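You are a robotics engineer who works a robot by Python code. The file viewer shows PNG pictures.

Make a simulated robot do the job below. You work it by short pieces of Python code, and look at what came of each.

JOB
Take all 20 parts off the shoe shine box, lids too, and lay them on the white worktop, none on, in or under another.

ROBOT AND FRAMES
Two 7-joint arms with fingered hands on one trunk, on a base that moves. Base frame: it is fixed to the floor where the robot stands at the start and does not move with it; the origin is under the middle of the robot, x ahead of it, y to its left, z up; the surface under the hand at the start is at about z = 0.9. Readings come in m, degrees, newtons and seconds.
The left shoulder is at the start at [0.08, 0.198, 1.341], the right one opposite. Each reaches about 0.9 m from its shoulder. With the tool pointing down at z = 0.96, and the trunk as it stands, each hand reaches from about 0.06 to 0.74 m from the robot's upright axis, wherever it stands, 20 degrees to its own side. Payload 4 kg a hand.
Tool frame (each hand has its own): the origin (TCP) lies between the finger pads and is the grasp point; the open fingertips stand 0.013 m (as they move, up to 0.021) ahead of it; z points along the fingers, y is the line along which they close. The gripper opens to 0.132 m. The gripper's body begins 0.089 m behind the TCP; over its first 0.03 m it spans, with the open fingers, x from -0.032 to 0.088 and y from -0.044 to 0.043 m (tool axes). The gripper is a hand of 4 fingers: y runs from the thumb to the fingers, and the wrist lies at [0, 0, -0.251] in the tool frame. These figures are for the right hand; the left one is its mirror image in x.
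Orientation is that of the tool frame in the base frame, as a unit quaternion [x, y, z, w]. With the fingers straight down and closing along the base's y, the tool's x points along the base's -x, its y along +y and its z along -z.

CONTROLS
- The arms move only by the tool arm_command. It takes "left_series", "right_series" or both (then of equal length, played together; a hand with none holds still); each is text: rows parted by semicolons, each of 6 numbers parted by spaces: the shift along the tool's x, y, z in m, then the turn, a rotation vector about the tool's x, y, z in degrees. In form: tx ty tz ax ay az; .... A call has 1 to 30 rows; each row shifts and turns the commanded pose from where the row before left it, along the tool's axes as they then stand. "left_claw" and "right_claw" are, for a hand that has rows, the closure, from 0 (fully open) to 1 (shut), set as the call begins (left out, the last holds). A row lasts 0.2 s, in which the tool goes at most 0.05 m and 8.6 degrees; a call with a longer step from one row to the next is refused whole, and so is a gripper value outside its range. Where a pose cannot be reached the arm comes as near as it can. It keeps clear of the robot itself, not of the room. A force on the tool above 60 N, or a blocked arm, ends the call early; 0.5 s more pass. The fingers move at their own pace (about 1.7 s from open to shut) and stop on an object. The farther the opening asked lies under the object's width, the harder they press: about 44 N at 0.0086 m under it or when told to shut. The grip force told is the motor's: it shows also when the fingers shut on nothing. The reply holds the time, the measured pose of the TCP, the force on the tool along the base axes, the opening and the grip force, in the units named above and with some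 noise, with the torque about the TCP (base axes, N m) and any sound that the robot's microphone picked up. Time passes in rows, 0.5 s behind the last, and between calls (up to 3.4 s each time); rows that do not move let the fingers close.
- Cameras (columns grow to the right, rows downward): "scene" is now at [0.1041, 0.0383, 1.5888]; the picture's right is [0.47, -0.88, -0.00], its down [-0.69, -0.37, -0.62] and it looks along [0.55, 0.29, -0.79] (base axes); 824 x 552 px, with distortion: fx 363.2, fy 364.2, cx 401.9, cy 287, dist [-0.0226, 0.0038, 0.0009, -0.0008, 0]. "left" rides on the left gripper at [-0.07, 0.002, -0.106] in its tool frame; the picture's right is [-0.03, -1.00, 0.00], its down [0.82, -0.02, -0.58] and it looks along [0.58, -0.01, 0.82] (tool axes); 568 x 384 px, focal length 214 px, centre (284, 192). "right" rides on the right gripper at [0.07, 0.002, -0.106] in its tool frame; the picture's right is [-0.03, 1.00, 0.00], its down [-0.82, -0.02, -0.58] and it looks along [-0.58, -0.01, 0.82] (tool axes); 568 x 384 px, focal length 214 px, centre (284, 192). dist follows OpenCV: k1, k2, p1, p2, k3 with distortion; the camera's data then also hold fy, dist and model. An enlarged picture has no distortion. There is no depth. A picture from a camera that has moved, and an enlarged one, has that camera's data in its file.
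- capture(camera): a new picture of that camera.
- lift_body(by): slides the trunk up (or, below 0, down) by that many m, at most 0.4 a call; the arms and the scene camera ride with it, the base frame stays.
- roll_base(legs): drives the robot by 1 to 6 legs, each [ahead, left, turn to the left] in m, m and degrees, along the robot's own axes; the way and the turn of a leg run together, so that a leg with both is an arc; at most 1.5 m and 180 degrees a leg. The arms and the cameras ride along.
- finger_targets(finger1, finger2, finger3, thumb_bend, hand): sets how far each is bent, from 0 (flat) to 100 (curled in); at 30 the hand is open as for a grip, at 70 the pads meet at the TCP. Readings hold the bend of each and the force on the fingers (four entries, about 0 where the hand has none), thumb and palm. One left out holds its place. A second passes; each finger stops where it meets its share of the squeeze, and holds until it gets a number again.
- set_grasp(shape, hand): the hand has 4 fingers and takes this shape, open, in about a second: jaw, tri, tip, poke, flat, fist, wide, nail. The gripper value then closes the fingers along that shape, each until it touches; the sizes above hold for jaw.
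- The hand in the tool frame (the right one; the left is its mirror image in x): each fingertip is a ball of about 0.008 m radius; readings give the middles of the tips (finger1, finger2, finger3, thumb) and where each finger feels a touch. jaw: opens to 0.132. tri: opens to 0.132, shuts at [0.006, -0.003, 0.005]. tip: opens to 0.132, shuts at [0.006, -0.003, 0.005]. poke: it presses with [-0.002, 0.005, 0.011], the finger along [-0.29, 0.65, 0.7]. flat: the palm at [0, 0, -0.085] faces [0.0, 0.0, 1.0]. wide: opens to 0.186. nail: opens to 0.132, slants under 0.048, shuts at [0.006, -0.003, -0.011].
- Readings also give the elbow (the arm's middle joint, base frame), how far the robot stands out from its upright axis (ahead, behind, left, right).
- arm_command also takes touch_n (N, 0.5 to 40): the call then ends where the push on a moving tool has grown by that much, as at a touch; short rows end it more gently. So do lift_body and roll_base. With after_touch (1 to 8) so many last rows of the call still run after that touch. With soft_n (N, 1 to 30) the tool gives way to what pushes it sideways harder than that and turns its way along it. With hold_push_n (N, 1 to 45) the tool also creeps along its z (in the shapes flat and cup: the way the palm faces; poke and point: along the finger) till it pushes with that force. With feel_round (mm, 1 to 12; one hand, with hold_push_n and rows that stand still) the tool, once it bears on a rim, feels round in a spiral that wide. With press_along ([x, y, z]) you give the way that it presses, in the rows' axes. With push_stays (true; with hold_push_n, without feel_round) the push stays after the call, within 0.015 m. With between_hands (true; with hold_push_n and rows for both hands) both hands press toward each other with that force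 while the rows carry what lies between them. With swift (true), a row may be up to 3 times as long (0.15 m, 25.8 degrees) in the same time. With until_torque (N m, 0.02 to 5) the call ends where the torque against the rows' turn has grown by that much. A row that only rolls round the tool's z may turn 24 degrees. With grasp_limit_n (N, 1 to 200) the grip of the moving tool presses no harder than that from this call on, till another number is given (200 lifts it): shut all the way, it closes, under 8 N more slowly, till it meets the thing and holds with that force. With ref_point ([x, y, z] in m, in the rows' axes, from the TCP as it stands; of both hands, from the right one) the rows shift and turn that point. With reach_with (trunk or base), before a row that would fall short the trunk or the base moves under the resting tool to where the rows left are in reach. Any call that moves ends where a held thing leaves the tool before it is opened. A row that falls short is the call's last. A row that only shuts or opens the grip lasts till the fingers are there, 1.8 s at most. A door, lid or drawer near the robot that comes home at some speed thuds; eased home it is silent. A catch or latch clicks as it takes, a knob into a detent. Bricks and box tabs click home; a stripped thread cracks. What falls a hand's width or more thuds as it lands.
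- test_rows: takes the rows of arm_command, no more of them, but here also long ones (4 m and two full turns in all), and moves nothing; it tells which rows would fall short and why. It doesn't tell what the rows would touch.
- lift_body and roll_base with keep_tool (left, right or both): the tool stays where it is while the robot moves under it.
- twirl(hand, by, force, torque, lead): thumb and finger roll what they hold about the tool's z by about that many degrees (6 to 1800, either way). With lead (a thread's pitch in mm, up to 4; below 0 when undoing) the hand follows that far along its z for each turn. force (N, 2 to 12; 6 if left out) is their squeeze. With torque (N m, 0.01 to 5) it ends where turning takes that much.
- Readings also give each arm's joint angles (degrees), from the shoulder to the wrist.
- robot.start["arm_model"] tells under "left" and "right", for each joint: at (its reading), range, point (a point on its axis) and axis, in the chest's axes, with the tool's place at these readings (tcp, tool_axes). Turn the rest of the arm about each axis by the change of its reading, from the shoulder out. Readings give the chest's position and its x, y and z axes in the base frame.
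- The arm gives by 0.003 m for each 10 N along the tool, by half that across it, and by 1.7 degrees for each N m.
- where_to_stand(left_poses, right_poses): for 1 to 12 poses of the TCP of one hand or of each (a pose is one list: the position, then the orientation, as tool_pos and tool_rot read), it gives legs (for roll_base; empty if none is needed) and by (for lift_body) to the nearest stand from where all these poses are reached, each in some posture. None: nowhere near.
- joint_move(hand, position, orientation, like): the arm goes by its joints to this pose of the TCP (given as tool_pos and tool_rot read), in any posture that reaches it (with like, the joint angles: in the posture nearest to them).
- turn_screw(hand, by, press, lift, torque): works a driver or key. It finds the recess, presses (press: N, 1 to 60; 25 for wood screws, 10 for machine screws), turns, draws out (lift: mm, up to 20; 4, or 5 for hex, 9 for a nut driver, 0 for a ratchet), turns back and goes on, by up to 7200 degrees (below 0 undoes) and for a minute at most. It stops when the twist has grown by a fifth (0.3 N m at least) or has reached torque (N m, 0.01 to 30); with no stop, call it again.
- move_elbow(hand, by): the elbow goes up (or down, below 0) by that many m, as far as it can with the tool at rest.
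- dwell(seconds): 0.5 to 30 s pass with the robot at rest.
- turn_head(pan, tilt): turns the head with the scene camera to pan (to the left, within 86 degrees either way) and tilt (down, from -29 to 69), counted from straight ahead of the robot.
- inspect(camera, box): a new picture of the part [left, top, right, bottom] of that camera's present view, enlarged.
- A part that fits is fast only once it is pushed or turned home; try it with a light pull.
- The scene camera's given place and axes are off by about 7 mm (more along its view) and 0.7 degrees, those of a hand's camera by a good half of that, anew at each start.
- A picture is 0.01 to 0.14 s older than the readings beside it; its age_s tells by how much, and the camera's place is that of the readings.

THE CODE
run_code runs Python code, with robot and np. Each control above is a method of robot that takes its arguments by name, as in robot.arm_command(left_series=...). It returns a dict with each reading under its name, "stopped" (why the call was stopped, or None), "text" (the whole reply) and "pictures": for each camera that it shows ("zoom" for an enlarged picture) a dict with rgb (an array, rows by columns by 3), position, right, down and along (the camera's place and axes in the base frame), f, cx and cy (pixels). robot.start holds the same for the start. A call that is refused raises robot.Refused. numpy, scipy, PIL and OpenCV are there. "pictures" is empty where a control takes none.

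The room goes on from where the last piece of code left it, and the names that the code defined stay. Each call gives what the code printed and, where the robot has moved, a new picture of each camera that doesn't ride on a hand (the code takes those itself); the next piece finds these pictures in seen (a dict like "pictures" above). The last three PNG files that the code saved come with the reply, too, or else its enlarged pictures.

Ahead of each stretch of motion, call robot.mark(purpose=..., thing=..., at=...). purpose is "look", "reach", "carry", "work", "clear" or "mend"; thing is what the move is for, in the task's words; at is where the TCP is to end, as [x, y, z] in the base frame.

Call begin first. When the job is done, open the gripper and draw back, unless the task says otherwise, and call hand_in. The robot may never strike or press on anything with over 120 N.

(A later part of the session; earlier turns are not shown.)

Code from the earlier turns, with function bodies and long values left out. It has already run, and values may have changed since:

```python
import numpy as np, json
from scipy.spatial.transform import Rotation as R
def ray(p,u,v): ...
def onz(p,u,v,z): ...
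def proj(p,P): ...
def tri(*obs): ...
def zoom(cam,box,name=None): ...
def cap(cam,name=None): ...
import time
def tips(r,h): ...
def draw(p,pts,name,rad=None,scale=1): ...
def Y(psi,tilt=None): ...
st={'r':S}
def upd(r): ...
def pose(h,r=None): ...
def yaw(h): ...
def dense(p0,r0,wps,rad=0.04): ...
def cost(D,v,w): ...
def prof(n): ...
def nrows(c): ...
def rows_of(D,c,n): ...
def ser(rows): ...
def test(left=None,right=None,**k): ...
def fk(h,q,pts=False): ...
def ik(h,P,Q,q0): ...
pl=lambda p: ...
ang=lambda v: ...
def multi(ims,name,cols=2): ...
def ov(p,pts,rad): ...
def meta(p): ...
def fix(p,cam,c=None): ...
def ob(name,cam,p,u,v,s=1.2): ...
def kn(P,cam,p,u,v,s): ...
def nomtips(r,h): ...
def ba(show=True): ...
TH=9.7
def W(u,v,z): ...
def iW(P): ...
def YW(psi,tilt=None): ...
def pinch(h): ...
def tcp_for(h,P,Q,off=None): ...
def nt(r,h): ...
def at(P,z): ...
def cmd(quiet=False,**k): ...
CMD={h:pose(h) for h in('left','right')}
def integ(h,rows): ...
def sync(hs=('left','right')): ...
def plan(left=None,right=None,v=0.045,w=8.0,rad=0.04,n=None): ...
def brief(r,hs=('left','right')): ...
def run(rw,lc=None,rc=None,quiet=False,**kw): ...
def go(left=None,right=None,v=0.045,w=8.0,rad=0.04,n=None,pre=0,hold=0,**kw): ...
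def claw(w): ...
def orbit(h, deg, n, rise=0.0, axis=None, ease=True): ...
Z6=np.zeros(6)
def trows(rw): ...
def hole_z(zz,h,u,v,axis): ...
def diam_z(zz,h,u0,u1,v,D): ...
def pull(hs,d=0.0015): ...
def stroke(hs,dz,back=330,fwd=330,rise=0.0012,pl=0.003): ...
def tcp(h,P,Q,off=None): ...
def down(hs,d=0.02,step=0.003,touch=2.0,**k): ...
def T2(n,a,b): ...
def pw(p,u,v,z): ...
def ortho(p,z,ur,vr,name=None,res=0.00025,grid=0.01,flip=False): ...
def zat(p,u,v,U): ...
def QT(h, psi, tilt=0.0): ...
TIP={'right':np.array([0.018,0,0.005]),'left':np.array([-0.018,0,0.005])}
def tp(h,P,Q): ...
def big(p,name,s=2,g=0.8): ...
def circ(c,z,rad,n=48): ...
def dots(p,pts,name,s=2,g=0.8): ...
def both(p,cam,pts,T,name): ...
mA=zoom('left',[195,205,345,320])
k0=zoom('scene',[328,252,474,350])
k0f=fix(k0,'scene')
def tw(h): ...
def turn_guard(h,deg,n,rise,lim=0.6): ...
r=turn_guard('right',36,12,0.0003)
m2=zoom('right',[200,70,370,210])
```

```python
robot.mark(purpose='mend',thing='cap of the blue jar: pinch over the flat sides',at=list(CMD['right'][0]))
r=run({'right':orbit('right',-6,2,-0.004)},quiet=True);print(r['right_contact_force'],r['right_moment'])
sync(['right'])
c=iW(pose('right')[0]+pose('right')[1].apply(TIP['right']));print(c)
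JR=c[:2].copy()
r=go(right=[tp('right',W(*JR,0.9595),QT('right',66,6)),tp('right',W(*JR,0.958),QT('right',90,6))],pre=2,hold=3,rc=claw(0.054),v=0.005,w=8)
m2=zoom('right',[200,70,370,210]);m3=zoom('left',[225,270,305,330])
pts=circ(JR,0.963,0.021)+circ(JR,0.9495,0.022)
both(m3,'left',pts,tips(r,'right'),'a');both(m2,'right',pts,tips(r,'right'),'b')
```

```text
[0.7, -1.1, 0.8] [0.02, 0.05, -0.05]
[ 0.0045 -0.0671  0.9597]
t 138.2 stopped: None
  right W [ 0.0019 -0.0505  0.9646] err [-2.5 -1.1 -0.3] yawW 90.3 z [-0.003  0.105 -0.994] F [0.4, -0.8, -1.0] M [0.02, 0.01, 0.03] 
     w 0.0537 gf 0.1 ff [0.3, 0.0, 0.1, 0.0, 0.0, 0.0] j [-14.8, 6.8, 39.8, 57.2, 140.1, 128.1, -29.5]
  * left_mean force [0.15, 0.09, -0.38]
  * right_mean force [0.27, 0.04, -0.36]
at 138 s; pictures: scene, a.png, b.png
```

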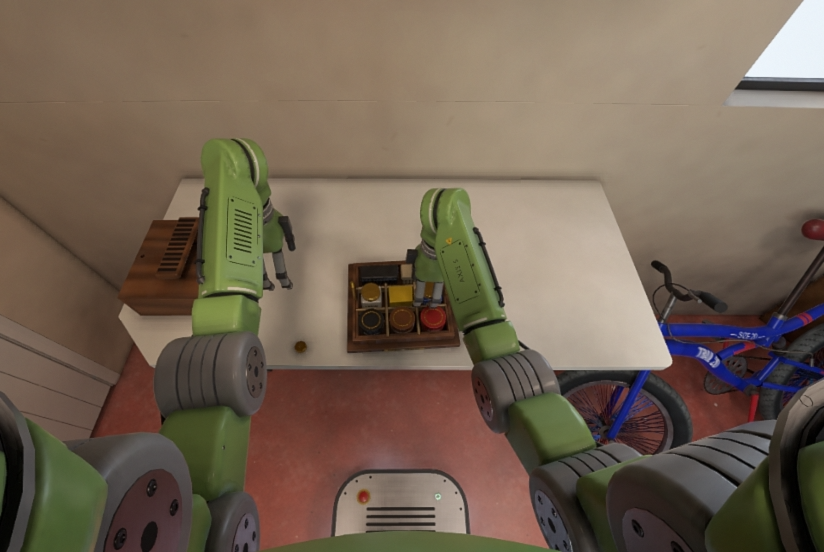

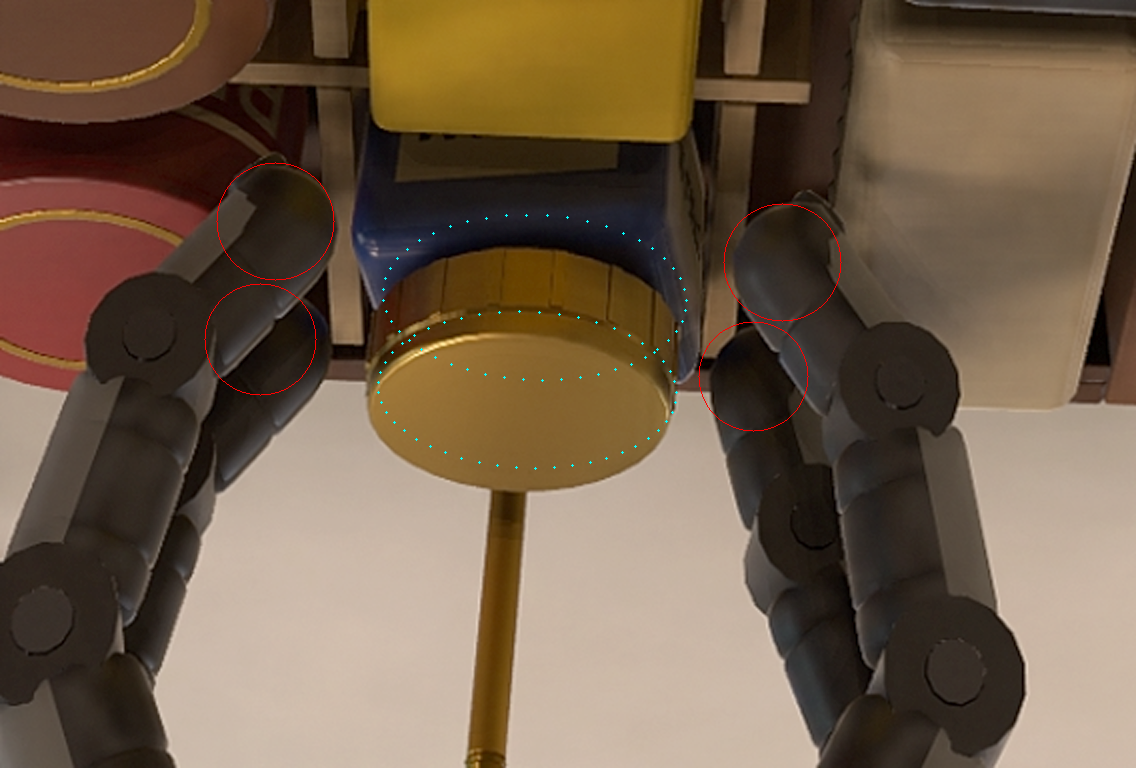

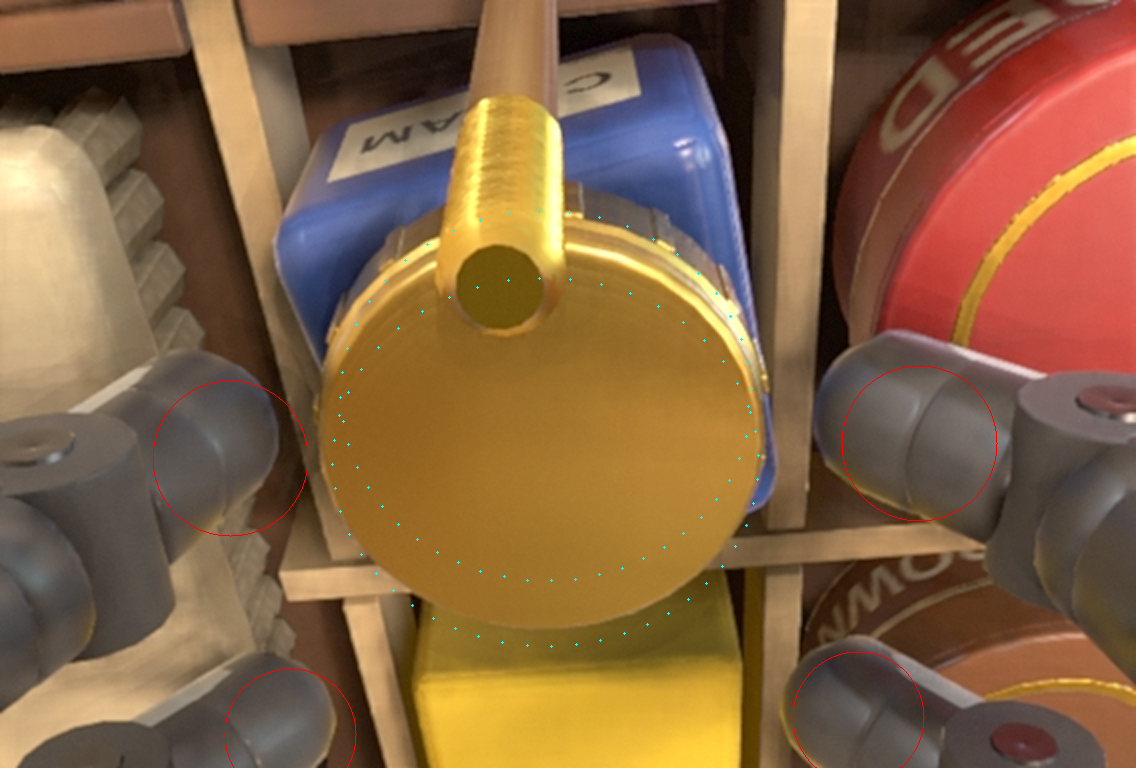

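```python
robot.mark(purpose='work',thing='unscrew the cap of the blue jar',at=list(CMD['right'][0]))
r=run({'right':[np.array([0,0,-0.0008,0,0,0])]+[Z6]*15},rc=1,grasp_limit_n=36)
print(tw('right'),[iW(P) for P in tips(r,'right')])
mB=zoom('right',[200,70,370,210])
r=run({'right':[np.array([0,0,0.002,0,0,0])]+orbit('right',24,8,0,ease=False)},until_torque=1.0)
print(tw('right'))
m2=zoom('right',[200,70,370,210]);multi([mB['rgb'],m2['rgb']],'a')
```

```text
t 142.2 stopped: None
  right W [ 0.0018 -0.0505  0.9643] err [-2.6 -1.2 -1.3] yawW 90.2 z [-0.007  0.104 -0.995] F [-0.8, -0.7, -1.1] M [-0.02, 0.06, -0.05] 
     w 0.0245 gf 35.6 ff [36.1, 0.0, 0.0, 0.0, 34.0, 0.0] j [-14.7, 6.9, 39.7, 57.1, 140.2, 128.1, -29.4]
  * left_mean force [-0.1, -0.01, -0.14]
  * right_mean force [-0.33, -0.24, 0.01]
  * right_touch [[0.0167, 0.0224, 0.0082], None, None, [0.0175, -0.0205, 0.0043]]
[array([-0.0207, -0.0664,  0.9546]), None, None, array([ 0.0223, -0.0674,  0.9581])] [array([-0.0229, -0.0684,  0.9578]), array([-0.0012, -0.0313,  0.9625]), array([ 0.0068, -0.0324,  0.9625]), array([ 0.0265, -0.0689,  0.9592])]
t 144.5 stopped: None
  right W [-0.0039 -0.0512  0.9646] err [-1.4 -0.3  0.9] yawW 113.6 z [-0.045  0.091 -0.995] F [-1.3, -1.1, 2.4] M [-0.12, 0.18, -0.19] 
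     w 0.0245 gf 35.8 ff [46.0, 0.0, 0.0, 0.1, 33.6, 0.1] j [-14.9, 6.8, 42.8, 52.7, 139.1, 129.7, -53.8]
  * right_touch [[0.0186, 0.0217, 0.0055], None, None, [0.0178, -0.0209, 0.0043]]
[array([-0.0166, -0.0763,  0.9573]), None, None, array([ 0.0221, -0.0586,  0.9584])]
at 145 s; pictures: scene, a.png
```

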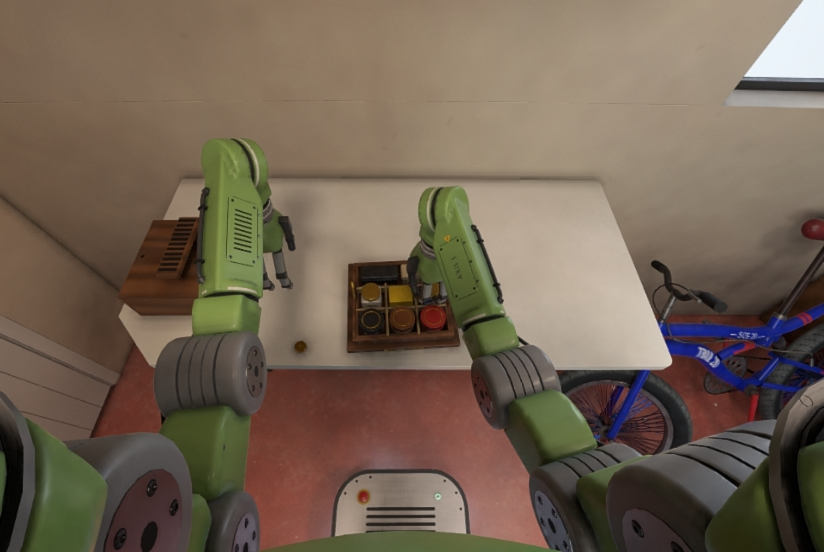

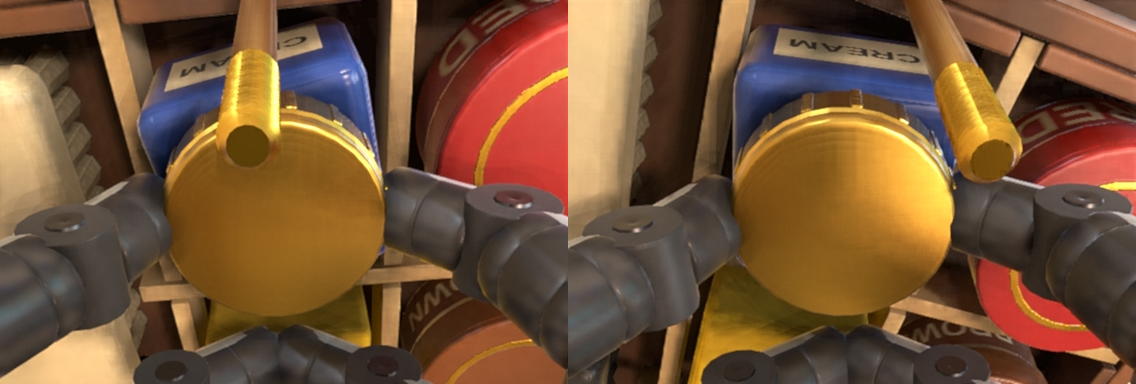

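```python
r=run({'right':orbit('right',13,3,0.0002,ease=False)},until_torque=0.5,quiet=True);print(r['right_moment'],tw('right'))
sync(['right'])
c=iW(pose('right')[0]+pose('right')[1].apply(TIP['right']));print(c)
y_=yaw('right')-TH
r=run({'right':[Z6,Z6]+orbit('right',33-y_,9,0.9625-c[2])+[Z6]},rc=claw(0.054),swift=True)
r=run({'right':[Z6]*10},rc=1,grasp_limit_n=14)
print(tw('right'),[iW(P) for P in tips(r,'right')])
m2=zoom('right',[200,70,370,210]);m3=zoom('left',[225,270,305,330])
pts=circ(c,0.965,0.021)+circ(c,0.9525,0.022)
both(m3,'left',pts,tips(r,'right'),'a');both(m2,'right',pts,tips(r,'right'),'b')
```

```text
[-0.12, 0.05, -0.15] [array([-0.0162, -0.0818,  0.955 ]), None, None, array([ 0.0176, -0.0545,  0.9594])]
[ 0.0012 -0.067   0.9584]
t 150.5 stopped: None
  right W [ 0.0177 -0.059   0.9658] err [ 2.1 -1.1 -3.5] yawW 33.5 z [ 0.088  0.066 -0.994] F [0.1, 0.7, -0.4] M [0.01, 0.0, 0.0] 
     w 0.0542 gf 0.0 ff [0.0, 0.0, 0.1, 0.1, 0.1, 0.0] j [-15.3, 8.6, 32.3, 66.0, 137.9, 125.8, 28.6]
t 153.3 stopped: None
  right W [ 0.0175 -0.0591  0.9654] err [ 2.  -1.2 -3.9] yawW 33.7 z [ 0.088  0.066 -0.994] F [0.7, -1.0, 0.6] M [0.0, -0.04, 0.01] 
     w 0.025 gf 14.1 ff [12.0, 0.0, 0.0, 0.0, 12.1, 0.1] j [-15.3, 8.5, 32.3, 66.0, 138.0, 125.7, 28.6]
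  * left_mean force [-0.01, 0.01, 0.13]
  * right_mean force [-0.03, -0.03, 0.14]
  * right_touch [[0.0204, 0.022, 0.0063], None, None, [0.018, -0.0219, 0.0031]]
[array([-0.011 , -0.0516,  0.957 ]), None, None, array([ 0.0151, -0.0871,  0.9602])] [array([-0.0114, -0.0481,  0.9593]), array([ 0.0292, -0.044 ,  0.9634]), array([ 0.0347, -0.052 ,  0.9631]), array([ 0.0176, -0.0907,  0.9583])]
at 154 s; pictures: scene, a.png, b.png
```

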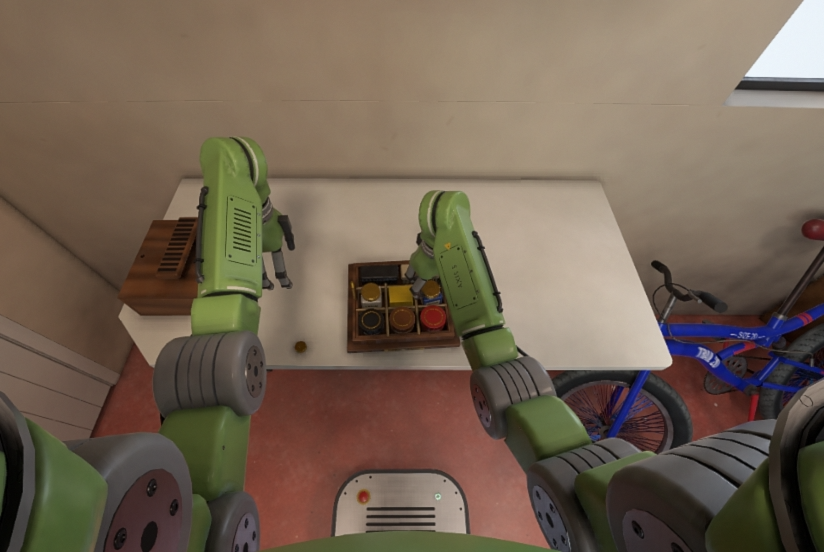

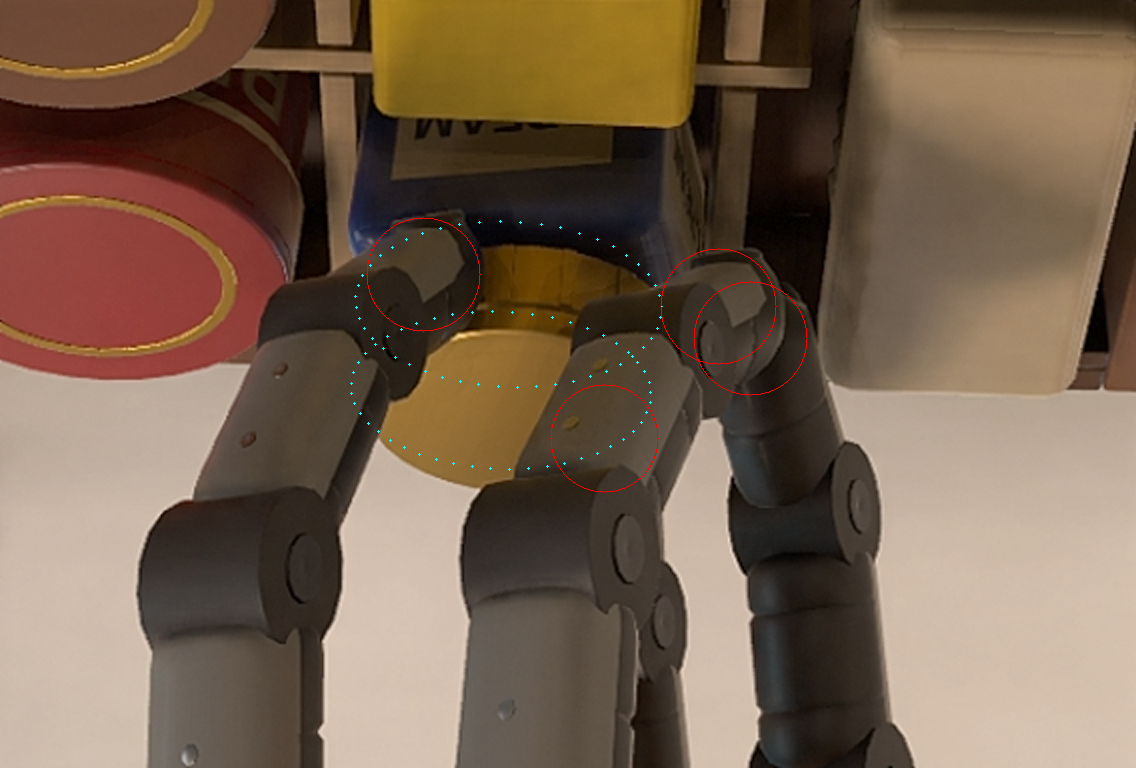

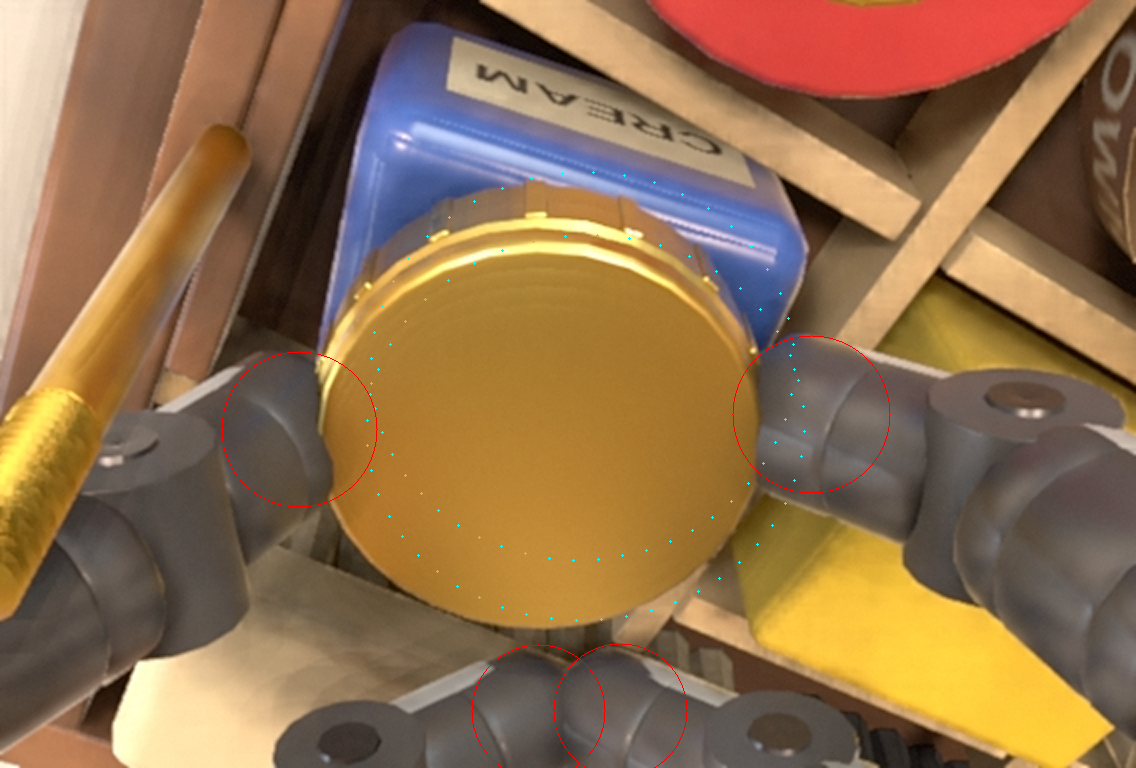

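```python
import re,ast
def ttips(h,row):
    t=robot.test_rows(**{h+'_series':ser([row])})['text']
    m=re.search(h+r' fingertips at the last pose.*?: (\[\[.*?\]\])',t);return np.array(ast.literal_eval(m.group(1)))
for h in('right','left'):
    for k in range(3): print(ttips(h,Z6).tolist())
    print(tips(st['r'],h), CMD[h][0],pose(h)[0])
```

```text
[[0.634, 0.011, 0.96], [0.673, 0.021, 0.965], [0.679, 0.014, 0.965], [0.668, -0.027, 0.96]]
[[0.634, 0.011, 0.96], [0.673, 0.021, 0.965], [0.679, 0.014, 0.965], [0.668, -0.027, 0.96]]
[[0.634, 0.011, 0.96], [0.673, 0.021, 0.965], [0.679, 0.014, 0.965], [0.668, -0.027, 0.96]]
[[ 0.6324  0.0089  0.9593]
 [ 0.6718  0.0198  0.9634]
 [ 0.6785  0.0128  0.9631]
 [ 0.6682 -0.0282  0.9583]] [0.6608 0.0041 0.9693] [0.6628 0.0029 0.9654]
[[0.541, 0.308, 1.055], [0.551, 0.273, 1.055], [0.644, 0.299, 1.055], [0.633, 0.335, 1.055]]
[[0.541, 0.308, 1.055], [0.551, 0.273, 1.055], [0.644, 0.299, 1.055], [0.633, 0.335, 1.055]]
[[0.541, 0.308, 1.055], [0.551, 0.273, 1.055], [0.644, 0.299, 1.055], [0.633, 0.335, 1.055]]
[[0.541  0.3061 1.058 ]
 [0.5512 0.2721 1.0581]
 [0.6446 0.2981 1.0577]
 [0.6339 0.3332 1.0572]] [0.5934 0.3046 1.0594] [0.5928 0.3023 1.0626]
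at 156 s; pictures: scene
```

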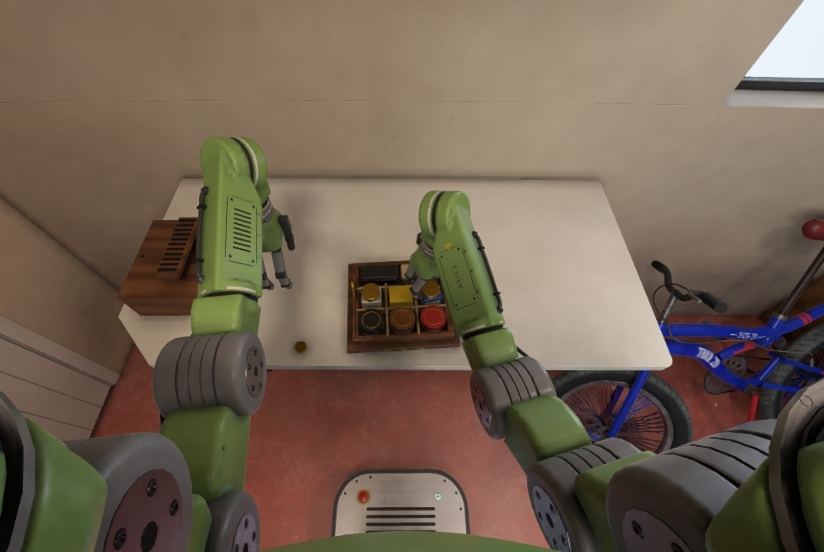

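```python
def true_cmd(h):
    r=st['r'];F=np.array(r[h+'_fingertips'])
    T0=ttips(h,Z6)
    q=pose(h)[1]
    # orientation from two short turns is too coarse: use shifts along the tool axes
    ax=[]
    for k in(0,2):
        d=np.zeros(6);d[k]=0.3 if k==2 else 0.3
        ax.append((ttips(h,d)-T0).mean(0))
    x=ax[0]/np.linalg.norm(ax[0]);z=ax[1]/np.linalg.norm(ax[1])
    M=np.array([x,np.cross(z,x),z]).T;U,_,Vt=np.linalg.svd(M);q=R.from_matrix(U@Vt)
    return T0.mean(0)-q.apply(F.mean(0)),q
t0=time.time()
for h in('right','left'):
    p,q=true_cmd(h);print(h,p,CMD[h][0],np.degrees((q*CMD[h][1].inv()).as_rotvec()),np.degrees((q*pose(h)[1].inv()).as_rotvec()))
print(time.time()-t0)
```

```text
right [0.6635 0.0043 0.9669] [0.6608 0.0041 0.9693] [ 0.2681 -0.3149  0.4553] [-0.0281 -0.1028 -0.2298]
left [0.5924 0.3037 1.0598] [0.5934 0.3046 1.0594] [0.2139 0.0403 0.1995] [ 0.0756 -0.1423 -0.04  ]
2.328860282897949
at 156 s; pictures: scene
```

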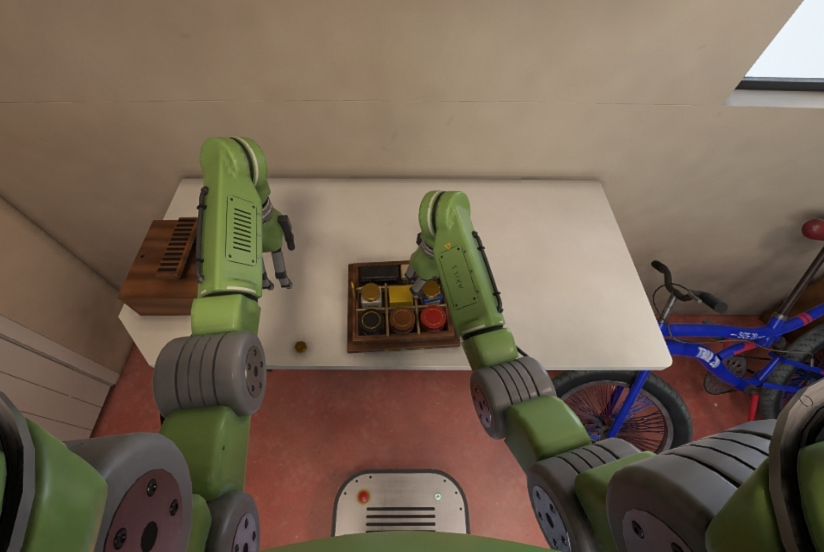

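```python
def sync(hs=('left','right')):
    for h in hs: CMD[h]=true_cmd(h)
sync()
def vz(h,dz): return np.r_[CMD[h][1].inv().apply([0,0,dz]),0,0,0]
r=run({'right':[Z6,vz('right',0.0035),Z6]},rc=claw(0.049),quiet=True)
print([iW(P) for P in tips(r,'right')])
r=run({'right':[Z6]*8},rc=1,grasp_limit_n=14,quiet=True)
print(tw('right'),[iW(P) for P in tips(r,'right')],r['right_finger forces'])
r=run({'right':orbit('right',108,18,0.001)},until_torque=0.45)
print(tw('right'))
m2=zoom('right',[200,70,370,210]);m3=zoom('left',[225,270,305,330])
both(m3,'left',[],tips(r,'right'),'a');both(m2,'right',[],tips(r,'right'),'b')
```

```text
[array([-0.0139, -0.0416,  0.962 ]), array([ 0.0155, -0.0218,  0.9656]), array([ 0.0516, -0.0748,  0.9654]), array([ 0.0222, -0.0956,  0.9617])]
[array([-0.0081, -0.0519,  0.9613]), None, None, array([ 0.0169, -0.0869,  0.9606])] [array([-0.0101, -0.0478,  0.9612]), array([ 0.0305, -0.0436,  0.965 ]), array([ 0.0373, -0.0531,  0.9653]), array([ 0.019 , -0.0912,  0.9617])] [8.6, 0.0, 0.2, 0.1, 8.3, 0.0]
t 164.5 stopped: None
  right W [-0.0105 -0.0547  0.9705] err [-1.3  1.6 -0.9] yawW 141.6 z [-0.091  0.065 -0.994] F [0.6, 0.3, -0.4] M [0.03, 0.02, -0.02] 
     w 0.0252 gf 13.6 ff [12.6, 0.1, 0.0, 0.0, 12.8, 0.0] j [-15.0, 6.1, 48.0, 47.4, 136.0, 133.5, -84.1]
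  * right_touch [[0.0189, 0.0203, 0.0052], None, None, [0.0179, -0.0231, 0.005]]
[array([-0.0089, -0.082 ,  0.9633]), None, None, array([ 0.0173, -0.0474,  0.9634])]
at 164 s; pictures: scene, a.png, b.png
```

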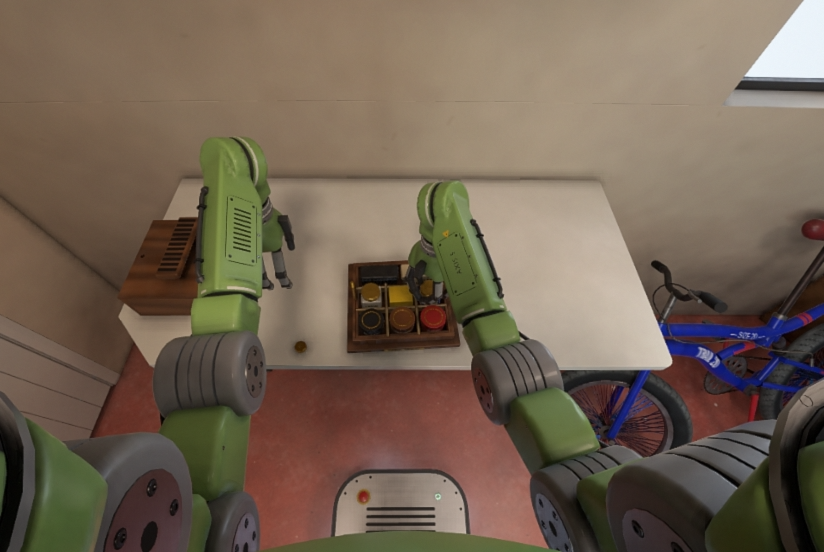

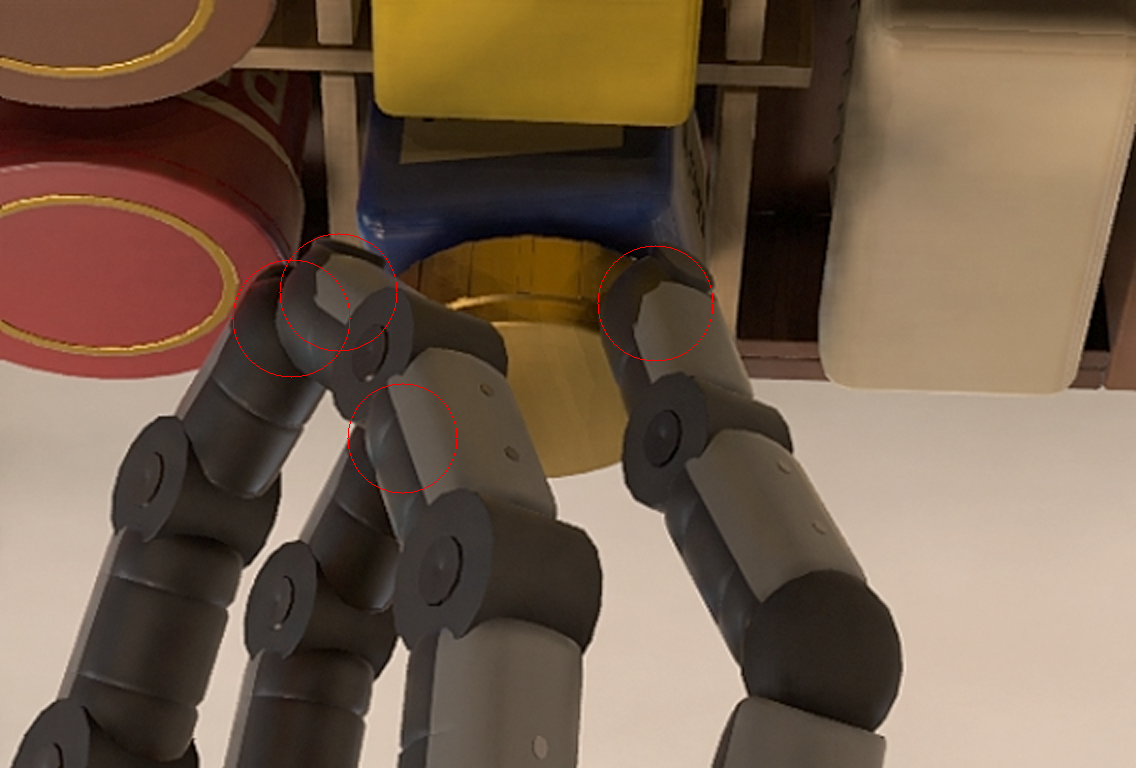

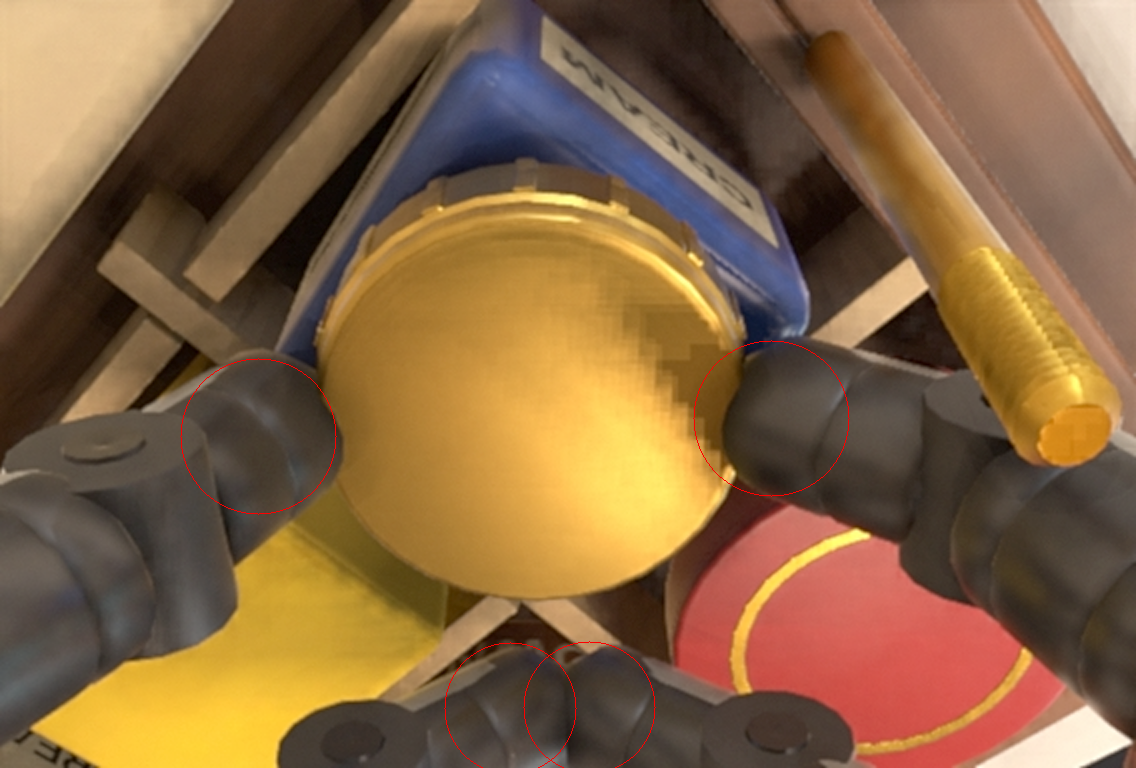

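```python
def capstroke(h,y0,y1,zc,axis=None,rise=0.001,lim=0.45,force=14):
    y_=yaw(h)-TH;c=iW(CMD[h][0]+CMD[h][1].apply(TIP[h]))
    k='lc' if h=='left' else 'rc'
    rows=orbit(h,y0-y_,10,zc-c[2])
    if axis is not None:
        d=W(axis[0],axis[1],0)-W(c[0],c[1],0);q=CMD[h][1]
        rows[0]=rows[0]+np.r_[q.inv().apply(d),0,0,0]
    r=run({h:[Z6,Z6]+rows},swift=True,quiet=True,**{k:claw(0.054)})
    if r['stopped']: return r
    print('back',r[h+'_contact_force'],[iW(P) for P in tips(r,h)[[0,3]]])
    r=run({h:[Z6]*7+orbit(h,y1-y0,15,rise)},until_torque=lim,grasp_limit_n=force,**{k:1})
    print(tw(h));return r
r=capstroke('right',33,141,0.9632,axis=(0.0035,-0.0675))
m2=zoom('right',[200,70,370,210]);m3=zoom('left',[225,270,305,330])
multi([m2['rgb'],m3['rgb']],'a')
```

```text
back [-0.3, -0.3, 0.6] [array([-0.0158, -0.039 ,  0.9639]), array([ 0.0219, -0.098 ,  0.9637])]
t 173.9 stopped: None
  right W [-0.0108 -0.0555  0.9704] err [-1.   0.9 -0.8] yawW 141.1 z [-0.088  0.066 -0.994] F [1.1, -0.1, 1.1] M [0.01, -0.08, 0.0] 
     w 0.0233 gf 14.1 ff [13.2, 0.1, 0.1, 0.0, 14.5, 0.0] j [-15.1, 6.4, 46.9, 48.8, 135.4, 134.1, -84.0]
  * right_touch [[0.0179, 0.0219, 0.0042], None, None, [0.0181, -0.0205, 0.0053]]
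[array([-0.0111, -0.0835,  0.9643]), None, None, array([ 0.0156, -0.0505,  0.9631])]
at 174 s; pictures: scene, a.png
```

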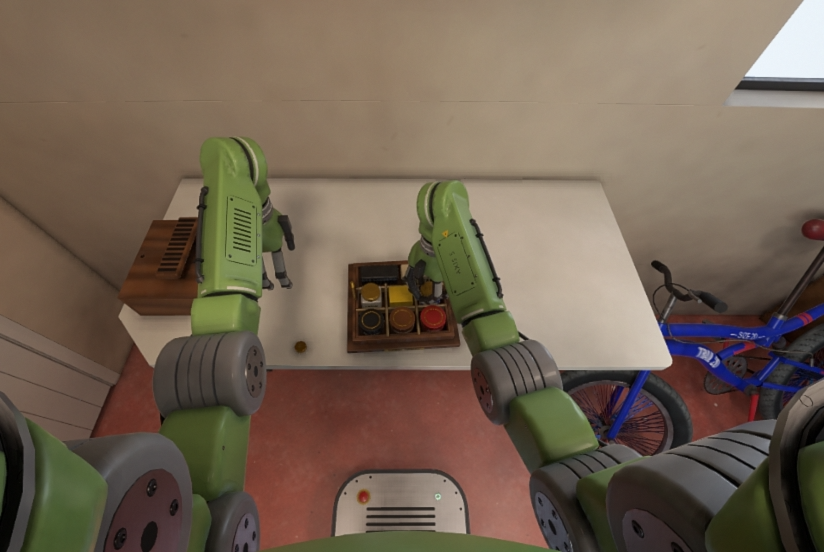

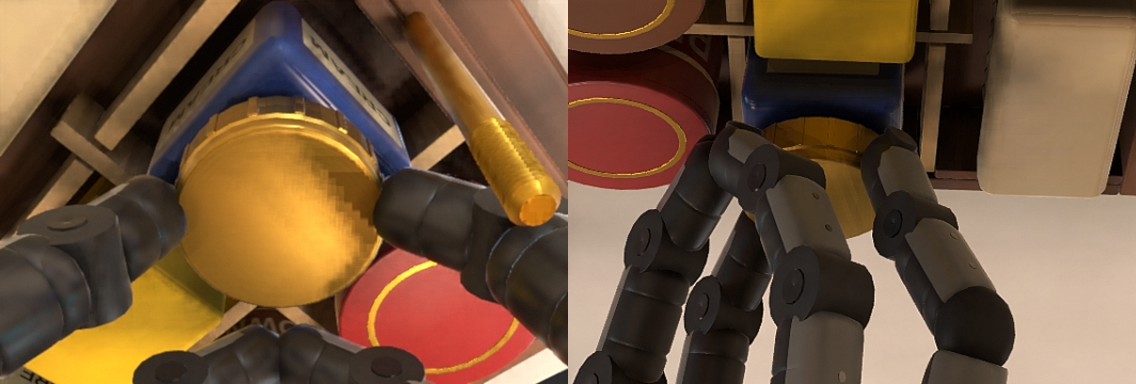

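```python
r=run({'right':[vz('right',0.003),vz('right',0.003),Z6,Z6]})
m2b=zoom('right',[200,70,370,210]);m3b=zoom('left',[225,270,305,330])
multi([m2['rgb'],m3['rgb'],m2b['rgb'],m3b['rgb']],'a')
```

```text
t 174.8 stopped: None
  right W [-0.0118 -0.0557  0.977 ] err [-2.   0.5 -0.2] yawW 141.1 z [-0.089  0.069 -0.994] F [-0.1, -0.3, -1.0] M [-0.03, 0.04, -0.01] 
     w 0.0234 gf 14.4 ff [12.7, 0.1, 0.0, 0.0, 13.0, 0.0] j [-15.0, 6.0, 48.1, 48.7, 134.6, 135.5, -84.8]
  * left_mean force [0.12, 0.21, 0.17]
  * right_mean force [0.5, -0.13, -0.8]
  * right_touch [[0.0181, 0.0216, 0.0057], None, None, [0.0185, -0.0202, 0.0057]]
at 175 s; pictures: scene, a.png
```

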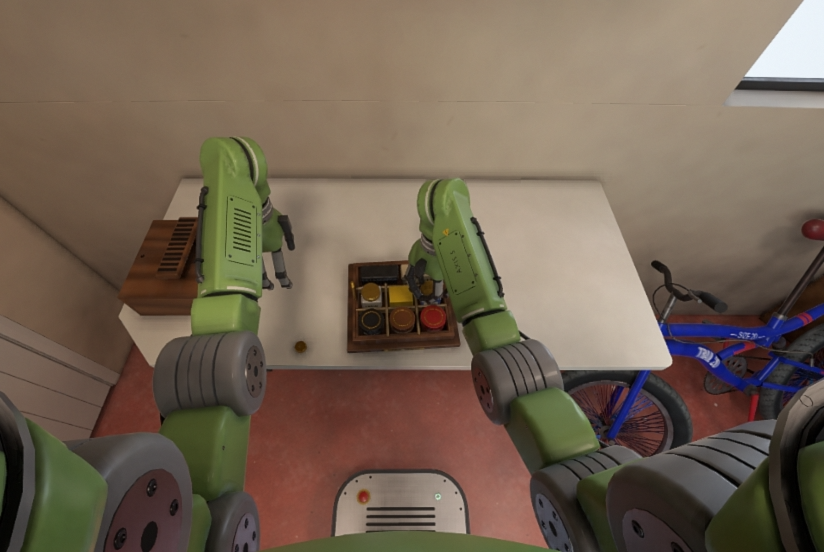

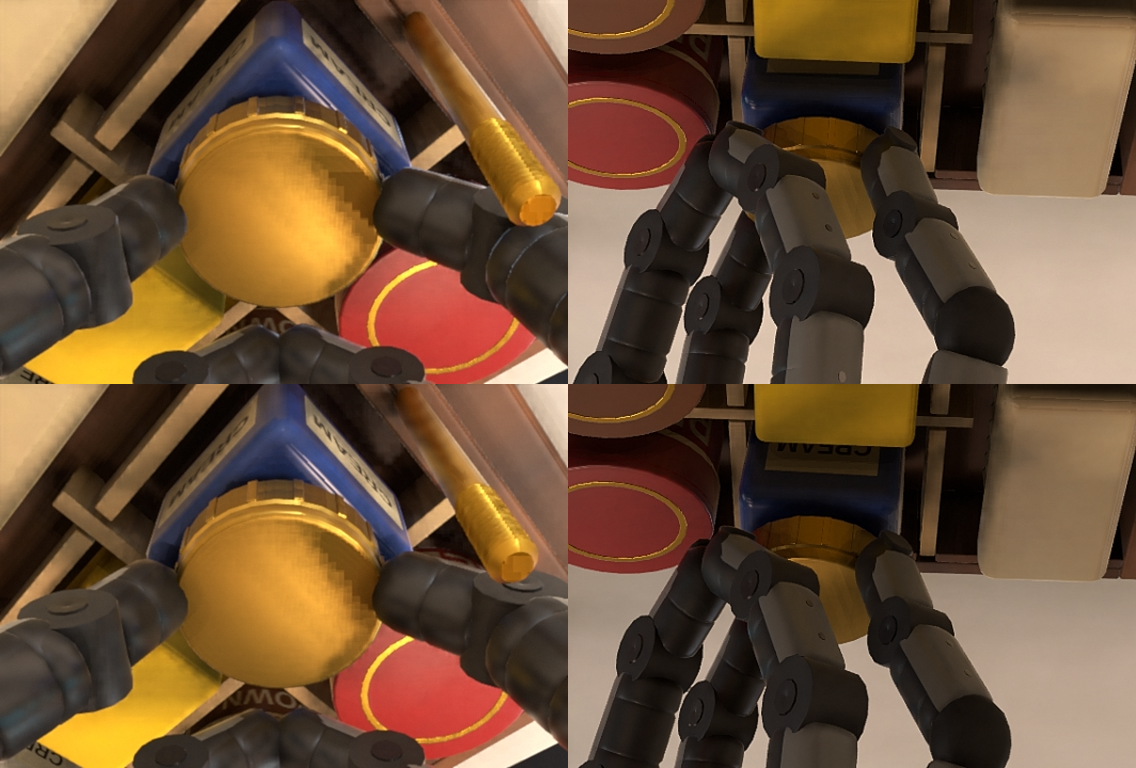

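```python
r=run({'right':[vz('right',-0.0035),vz('right',-0.003)]},quiet=True)
r=capstroke('right',33,141,0.9628,axis=(0.0035,-0.068),rise=0.005)
m2b=zoom('right',[200,70,370,210]);m3b=zoom('left',[225,270,305,330])
multi([m2b['rgb'],m3b['rgb']],'a')
```

```text
back [0.1, 0.4, -0.3] [array([-0.018 , -0.0374,  0.9645]), array([ 0.0204, -0.0961,  0.9635])]
t 184.8 stopped: None
  right W [-0.0098 -0.055   0.9772] err [-0.3  2.1  2.4] yawW 141.0 z [-0.094  0.069 -0.993] F [0.0, 0.5, -1.2] M [0.02, 0.02, -0.03] 
     w 0.0253 gf 13.9 ff [12.8, 0.0, 0.1, 0.0, 12.6, 0.0] j [-14.9, 6.0, 49.4, 46.4, 135.6, 134.1, -84.2]
  * right_touch [[0.0197, 0.0217, 0.0055], None, None, [0.0194, -0.0211, 0.0065]]
[array([-0.0088, -0.0838,  0.9696]), None, None, array([ 0.0178, -0.0503,  0.9684])]
at 185 s; pictures: scene, a.png
```

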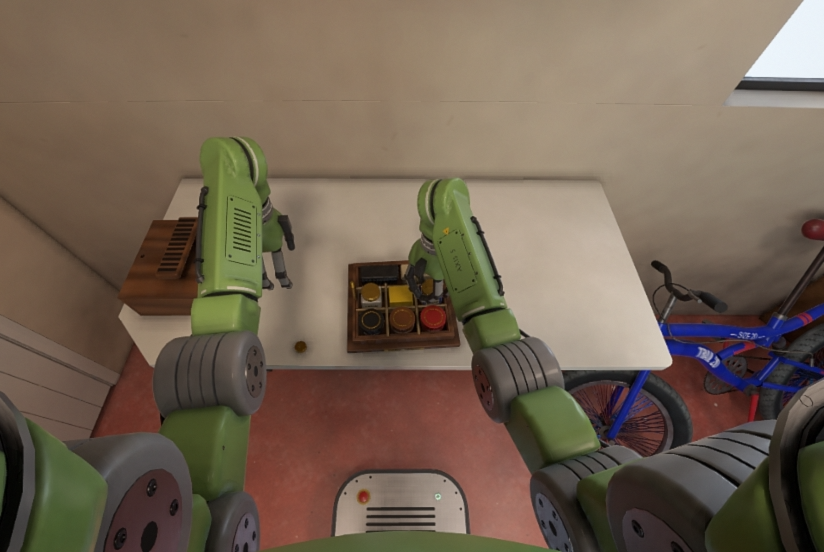

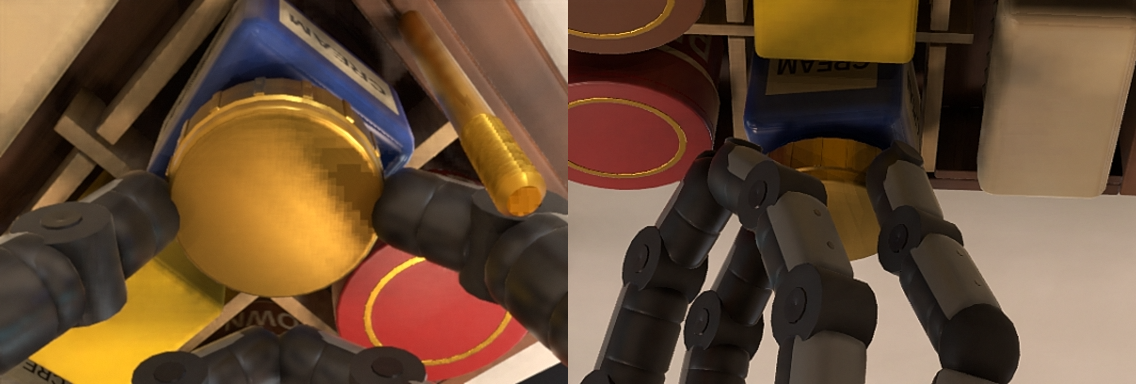

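```python
r=run({'right':[vz('right',-0.003),vz('right',-0.002)]},quiet=True)
r=capstroke('right',33,141,0.9635,axis=(0.0038,-0.068),rise=0.004)
m2b=zoom('right',[200,70,370,210]);m3b=zoom('left',[225,270,305,330])
multi([m2b['rgb'],m3b['rgb']],'a')
```

```text
back [0.2, 0.3, 0.1] [array([-0.0144, -0.0378,  0.9668]), array([ 0.0231, -0.0975,  0.9666])]
t 194.8 stopped: None
  right W [-0.0106 -0.0548  0.9779] err [-1.4  2.   3.4] yawW 141.0 z [-0.079  0.073 -0.994] F [-1.1, -0.5, 4.1] M [0.07, -0.12, -0.02] 
     w 0.0253 gf 4.7 ff [4.3, 0.1, 0.0, 0.0, 5.4, 0.0] j [-15.0, 5.8, 48.5, 48.5, 135.7, 134.2, -84.1]
  * right_touch [[0.0176, 0.0188, 0.0059], None, None, [0.0179, -0.0227, 0.0093]]
[array([-0.0093, -0.08  ,  0.97  ]), None, None, array([ 0.0167, -0.0477,  0.9669])]
at 195 s; pictures: scene, a.png
```

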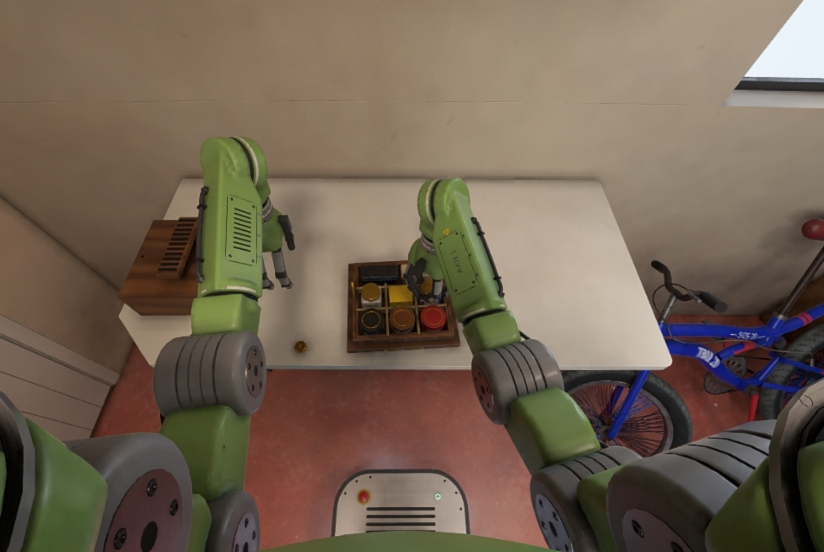

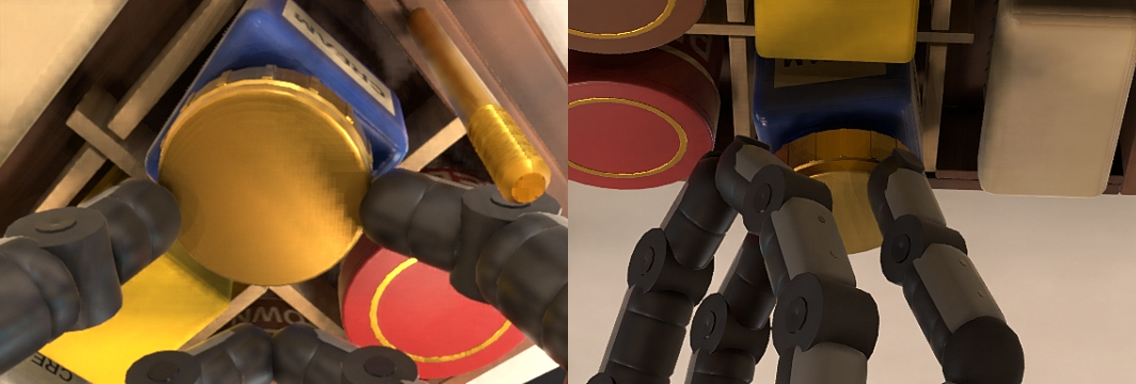

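```python
def pinchW(h): return iW(pose(h)[0]+pose(h)[1].apply(TIP[h]))
def capstroke(h,y0,y1,zc,axis,rise=0.001,lim=0.45,force=14):
    c=iW(CMD[h][0]+CMD[h][1].apply(TIP[h]));m=pinchW(h)
    y=CMD[h][1].apply([0,1,0]);y_=np.degrees(np.arctan2(-y[0],y[1]))-TH
    k='lc' if h=='left' else 'rc'
    rows=orbit(h,y0-y_,10,zc-m[2])
    d=W(axis[0],axis[1],0)-W(c[0],c[1],0);rows[0]=rows[0]+np.r_[CMD[h][1].inv().apply(d),0,0,0]
    r=run({h:[Z6,Z6]+rows+[Z6]},swift=True,quiet=True,**{k:claw(0.054)})
    if r['stopped']: return r
    m=pinchW(h);print('back',r[h+'_contact_force'],m)
    dz=zc-m[2];dz=dz if abs(dz)>0.0008 else 0
    r=run({h:[vz(h,dz)]+[Z6]*6+orbit(h,y1-y0,15,rise)},until_torque=lim,grasp_limit_n=force,**{k:1})
    print(tw(h),pinchW(h));return r
r=capstroke('right',33,141,0.9633,axis=(0.0042,-0.0675),rise=0.004)
m2b=zoom('right',[200,70,370,210]);m3b=zoom('left',[225,270,305,330])
multi([m2b['rgb'],m3b['rgb']],'a')
```

```text
back [-0.7, 0.1, 0.3] [ 0.0037 -0.0671  0.9616]
t 204.0 stopped: None
  right W [-0.0087 -0.0537  0.9747] err [0.  2.9 2.3] yawW 140.6 z [-0.094  0.069 -0.993] F [-0.4, -0.6, -0.2] M [0.01, -0.02, -0.03] 
     w 0.0253 gf 14.1 ff [12.4, 0.1, 0.1, 0.1, 12.5, 0.0] j [-15.0, 7.1, 46.4, 48.6, 135.3, 134.8, -84.0]
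  * right_touch [[0.019, 0.0203, 0.0039], None, None, [0.0172, -0.0205, 0.0045]]
[array([-0.0074, -0.0811,  0.9687]), None, None, array([ 0.0171, -0.0484,  0.9681])] [ 0.0046 -0.0647  0.9676]
at 204 s; pictures: scene, a.png
```

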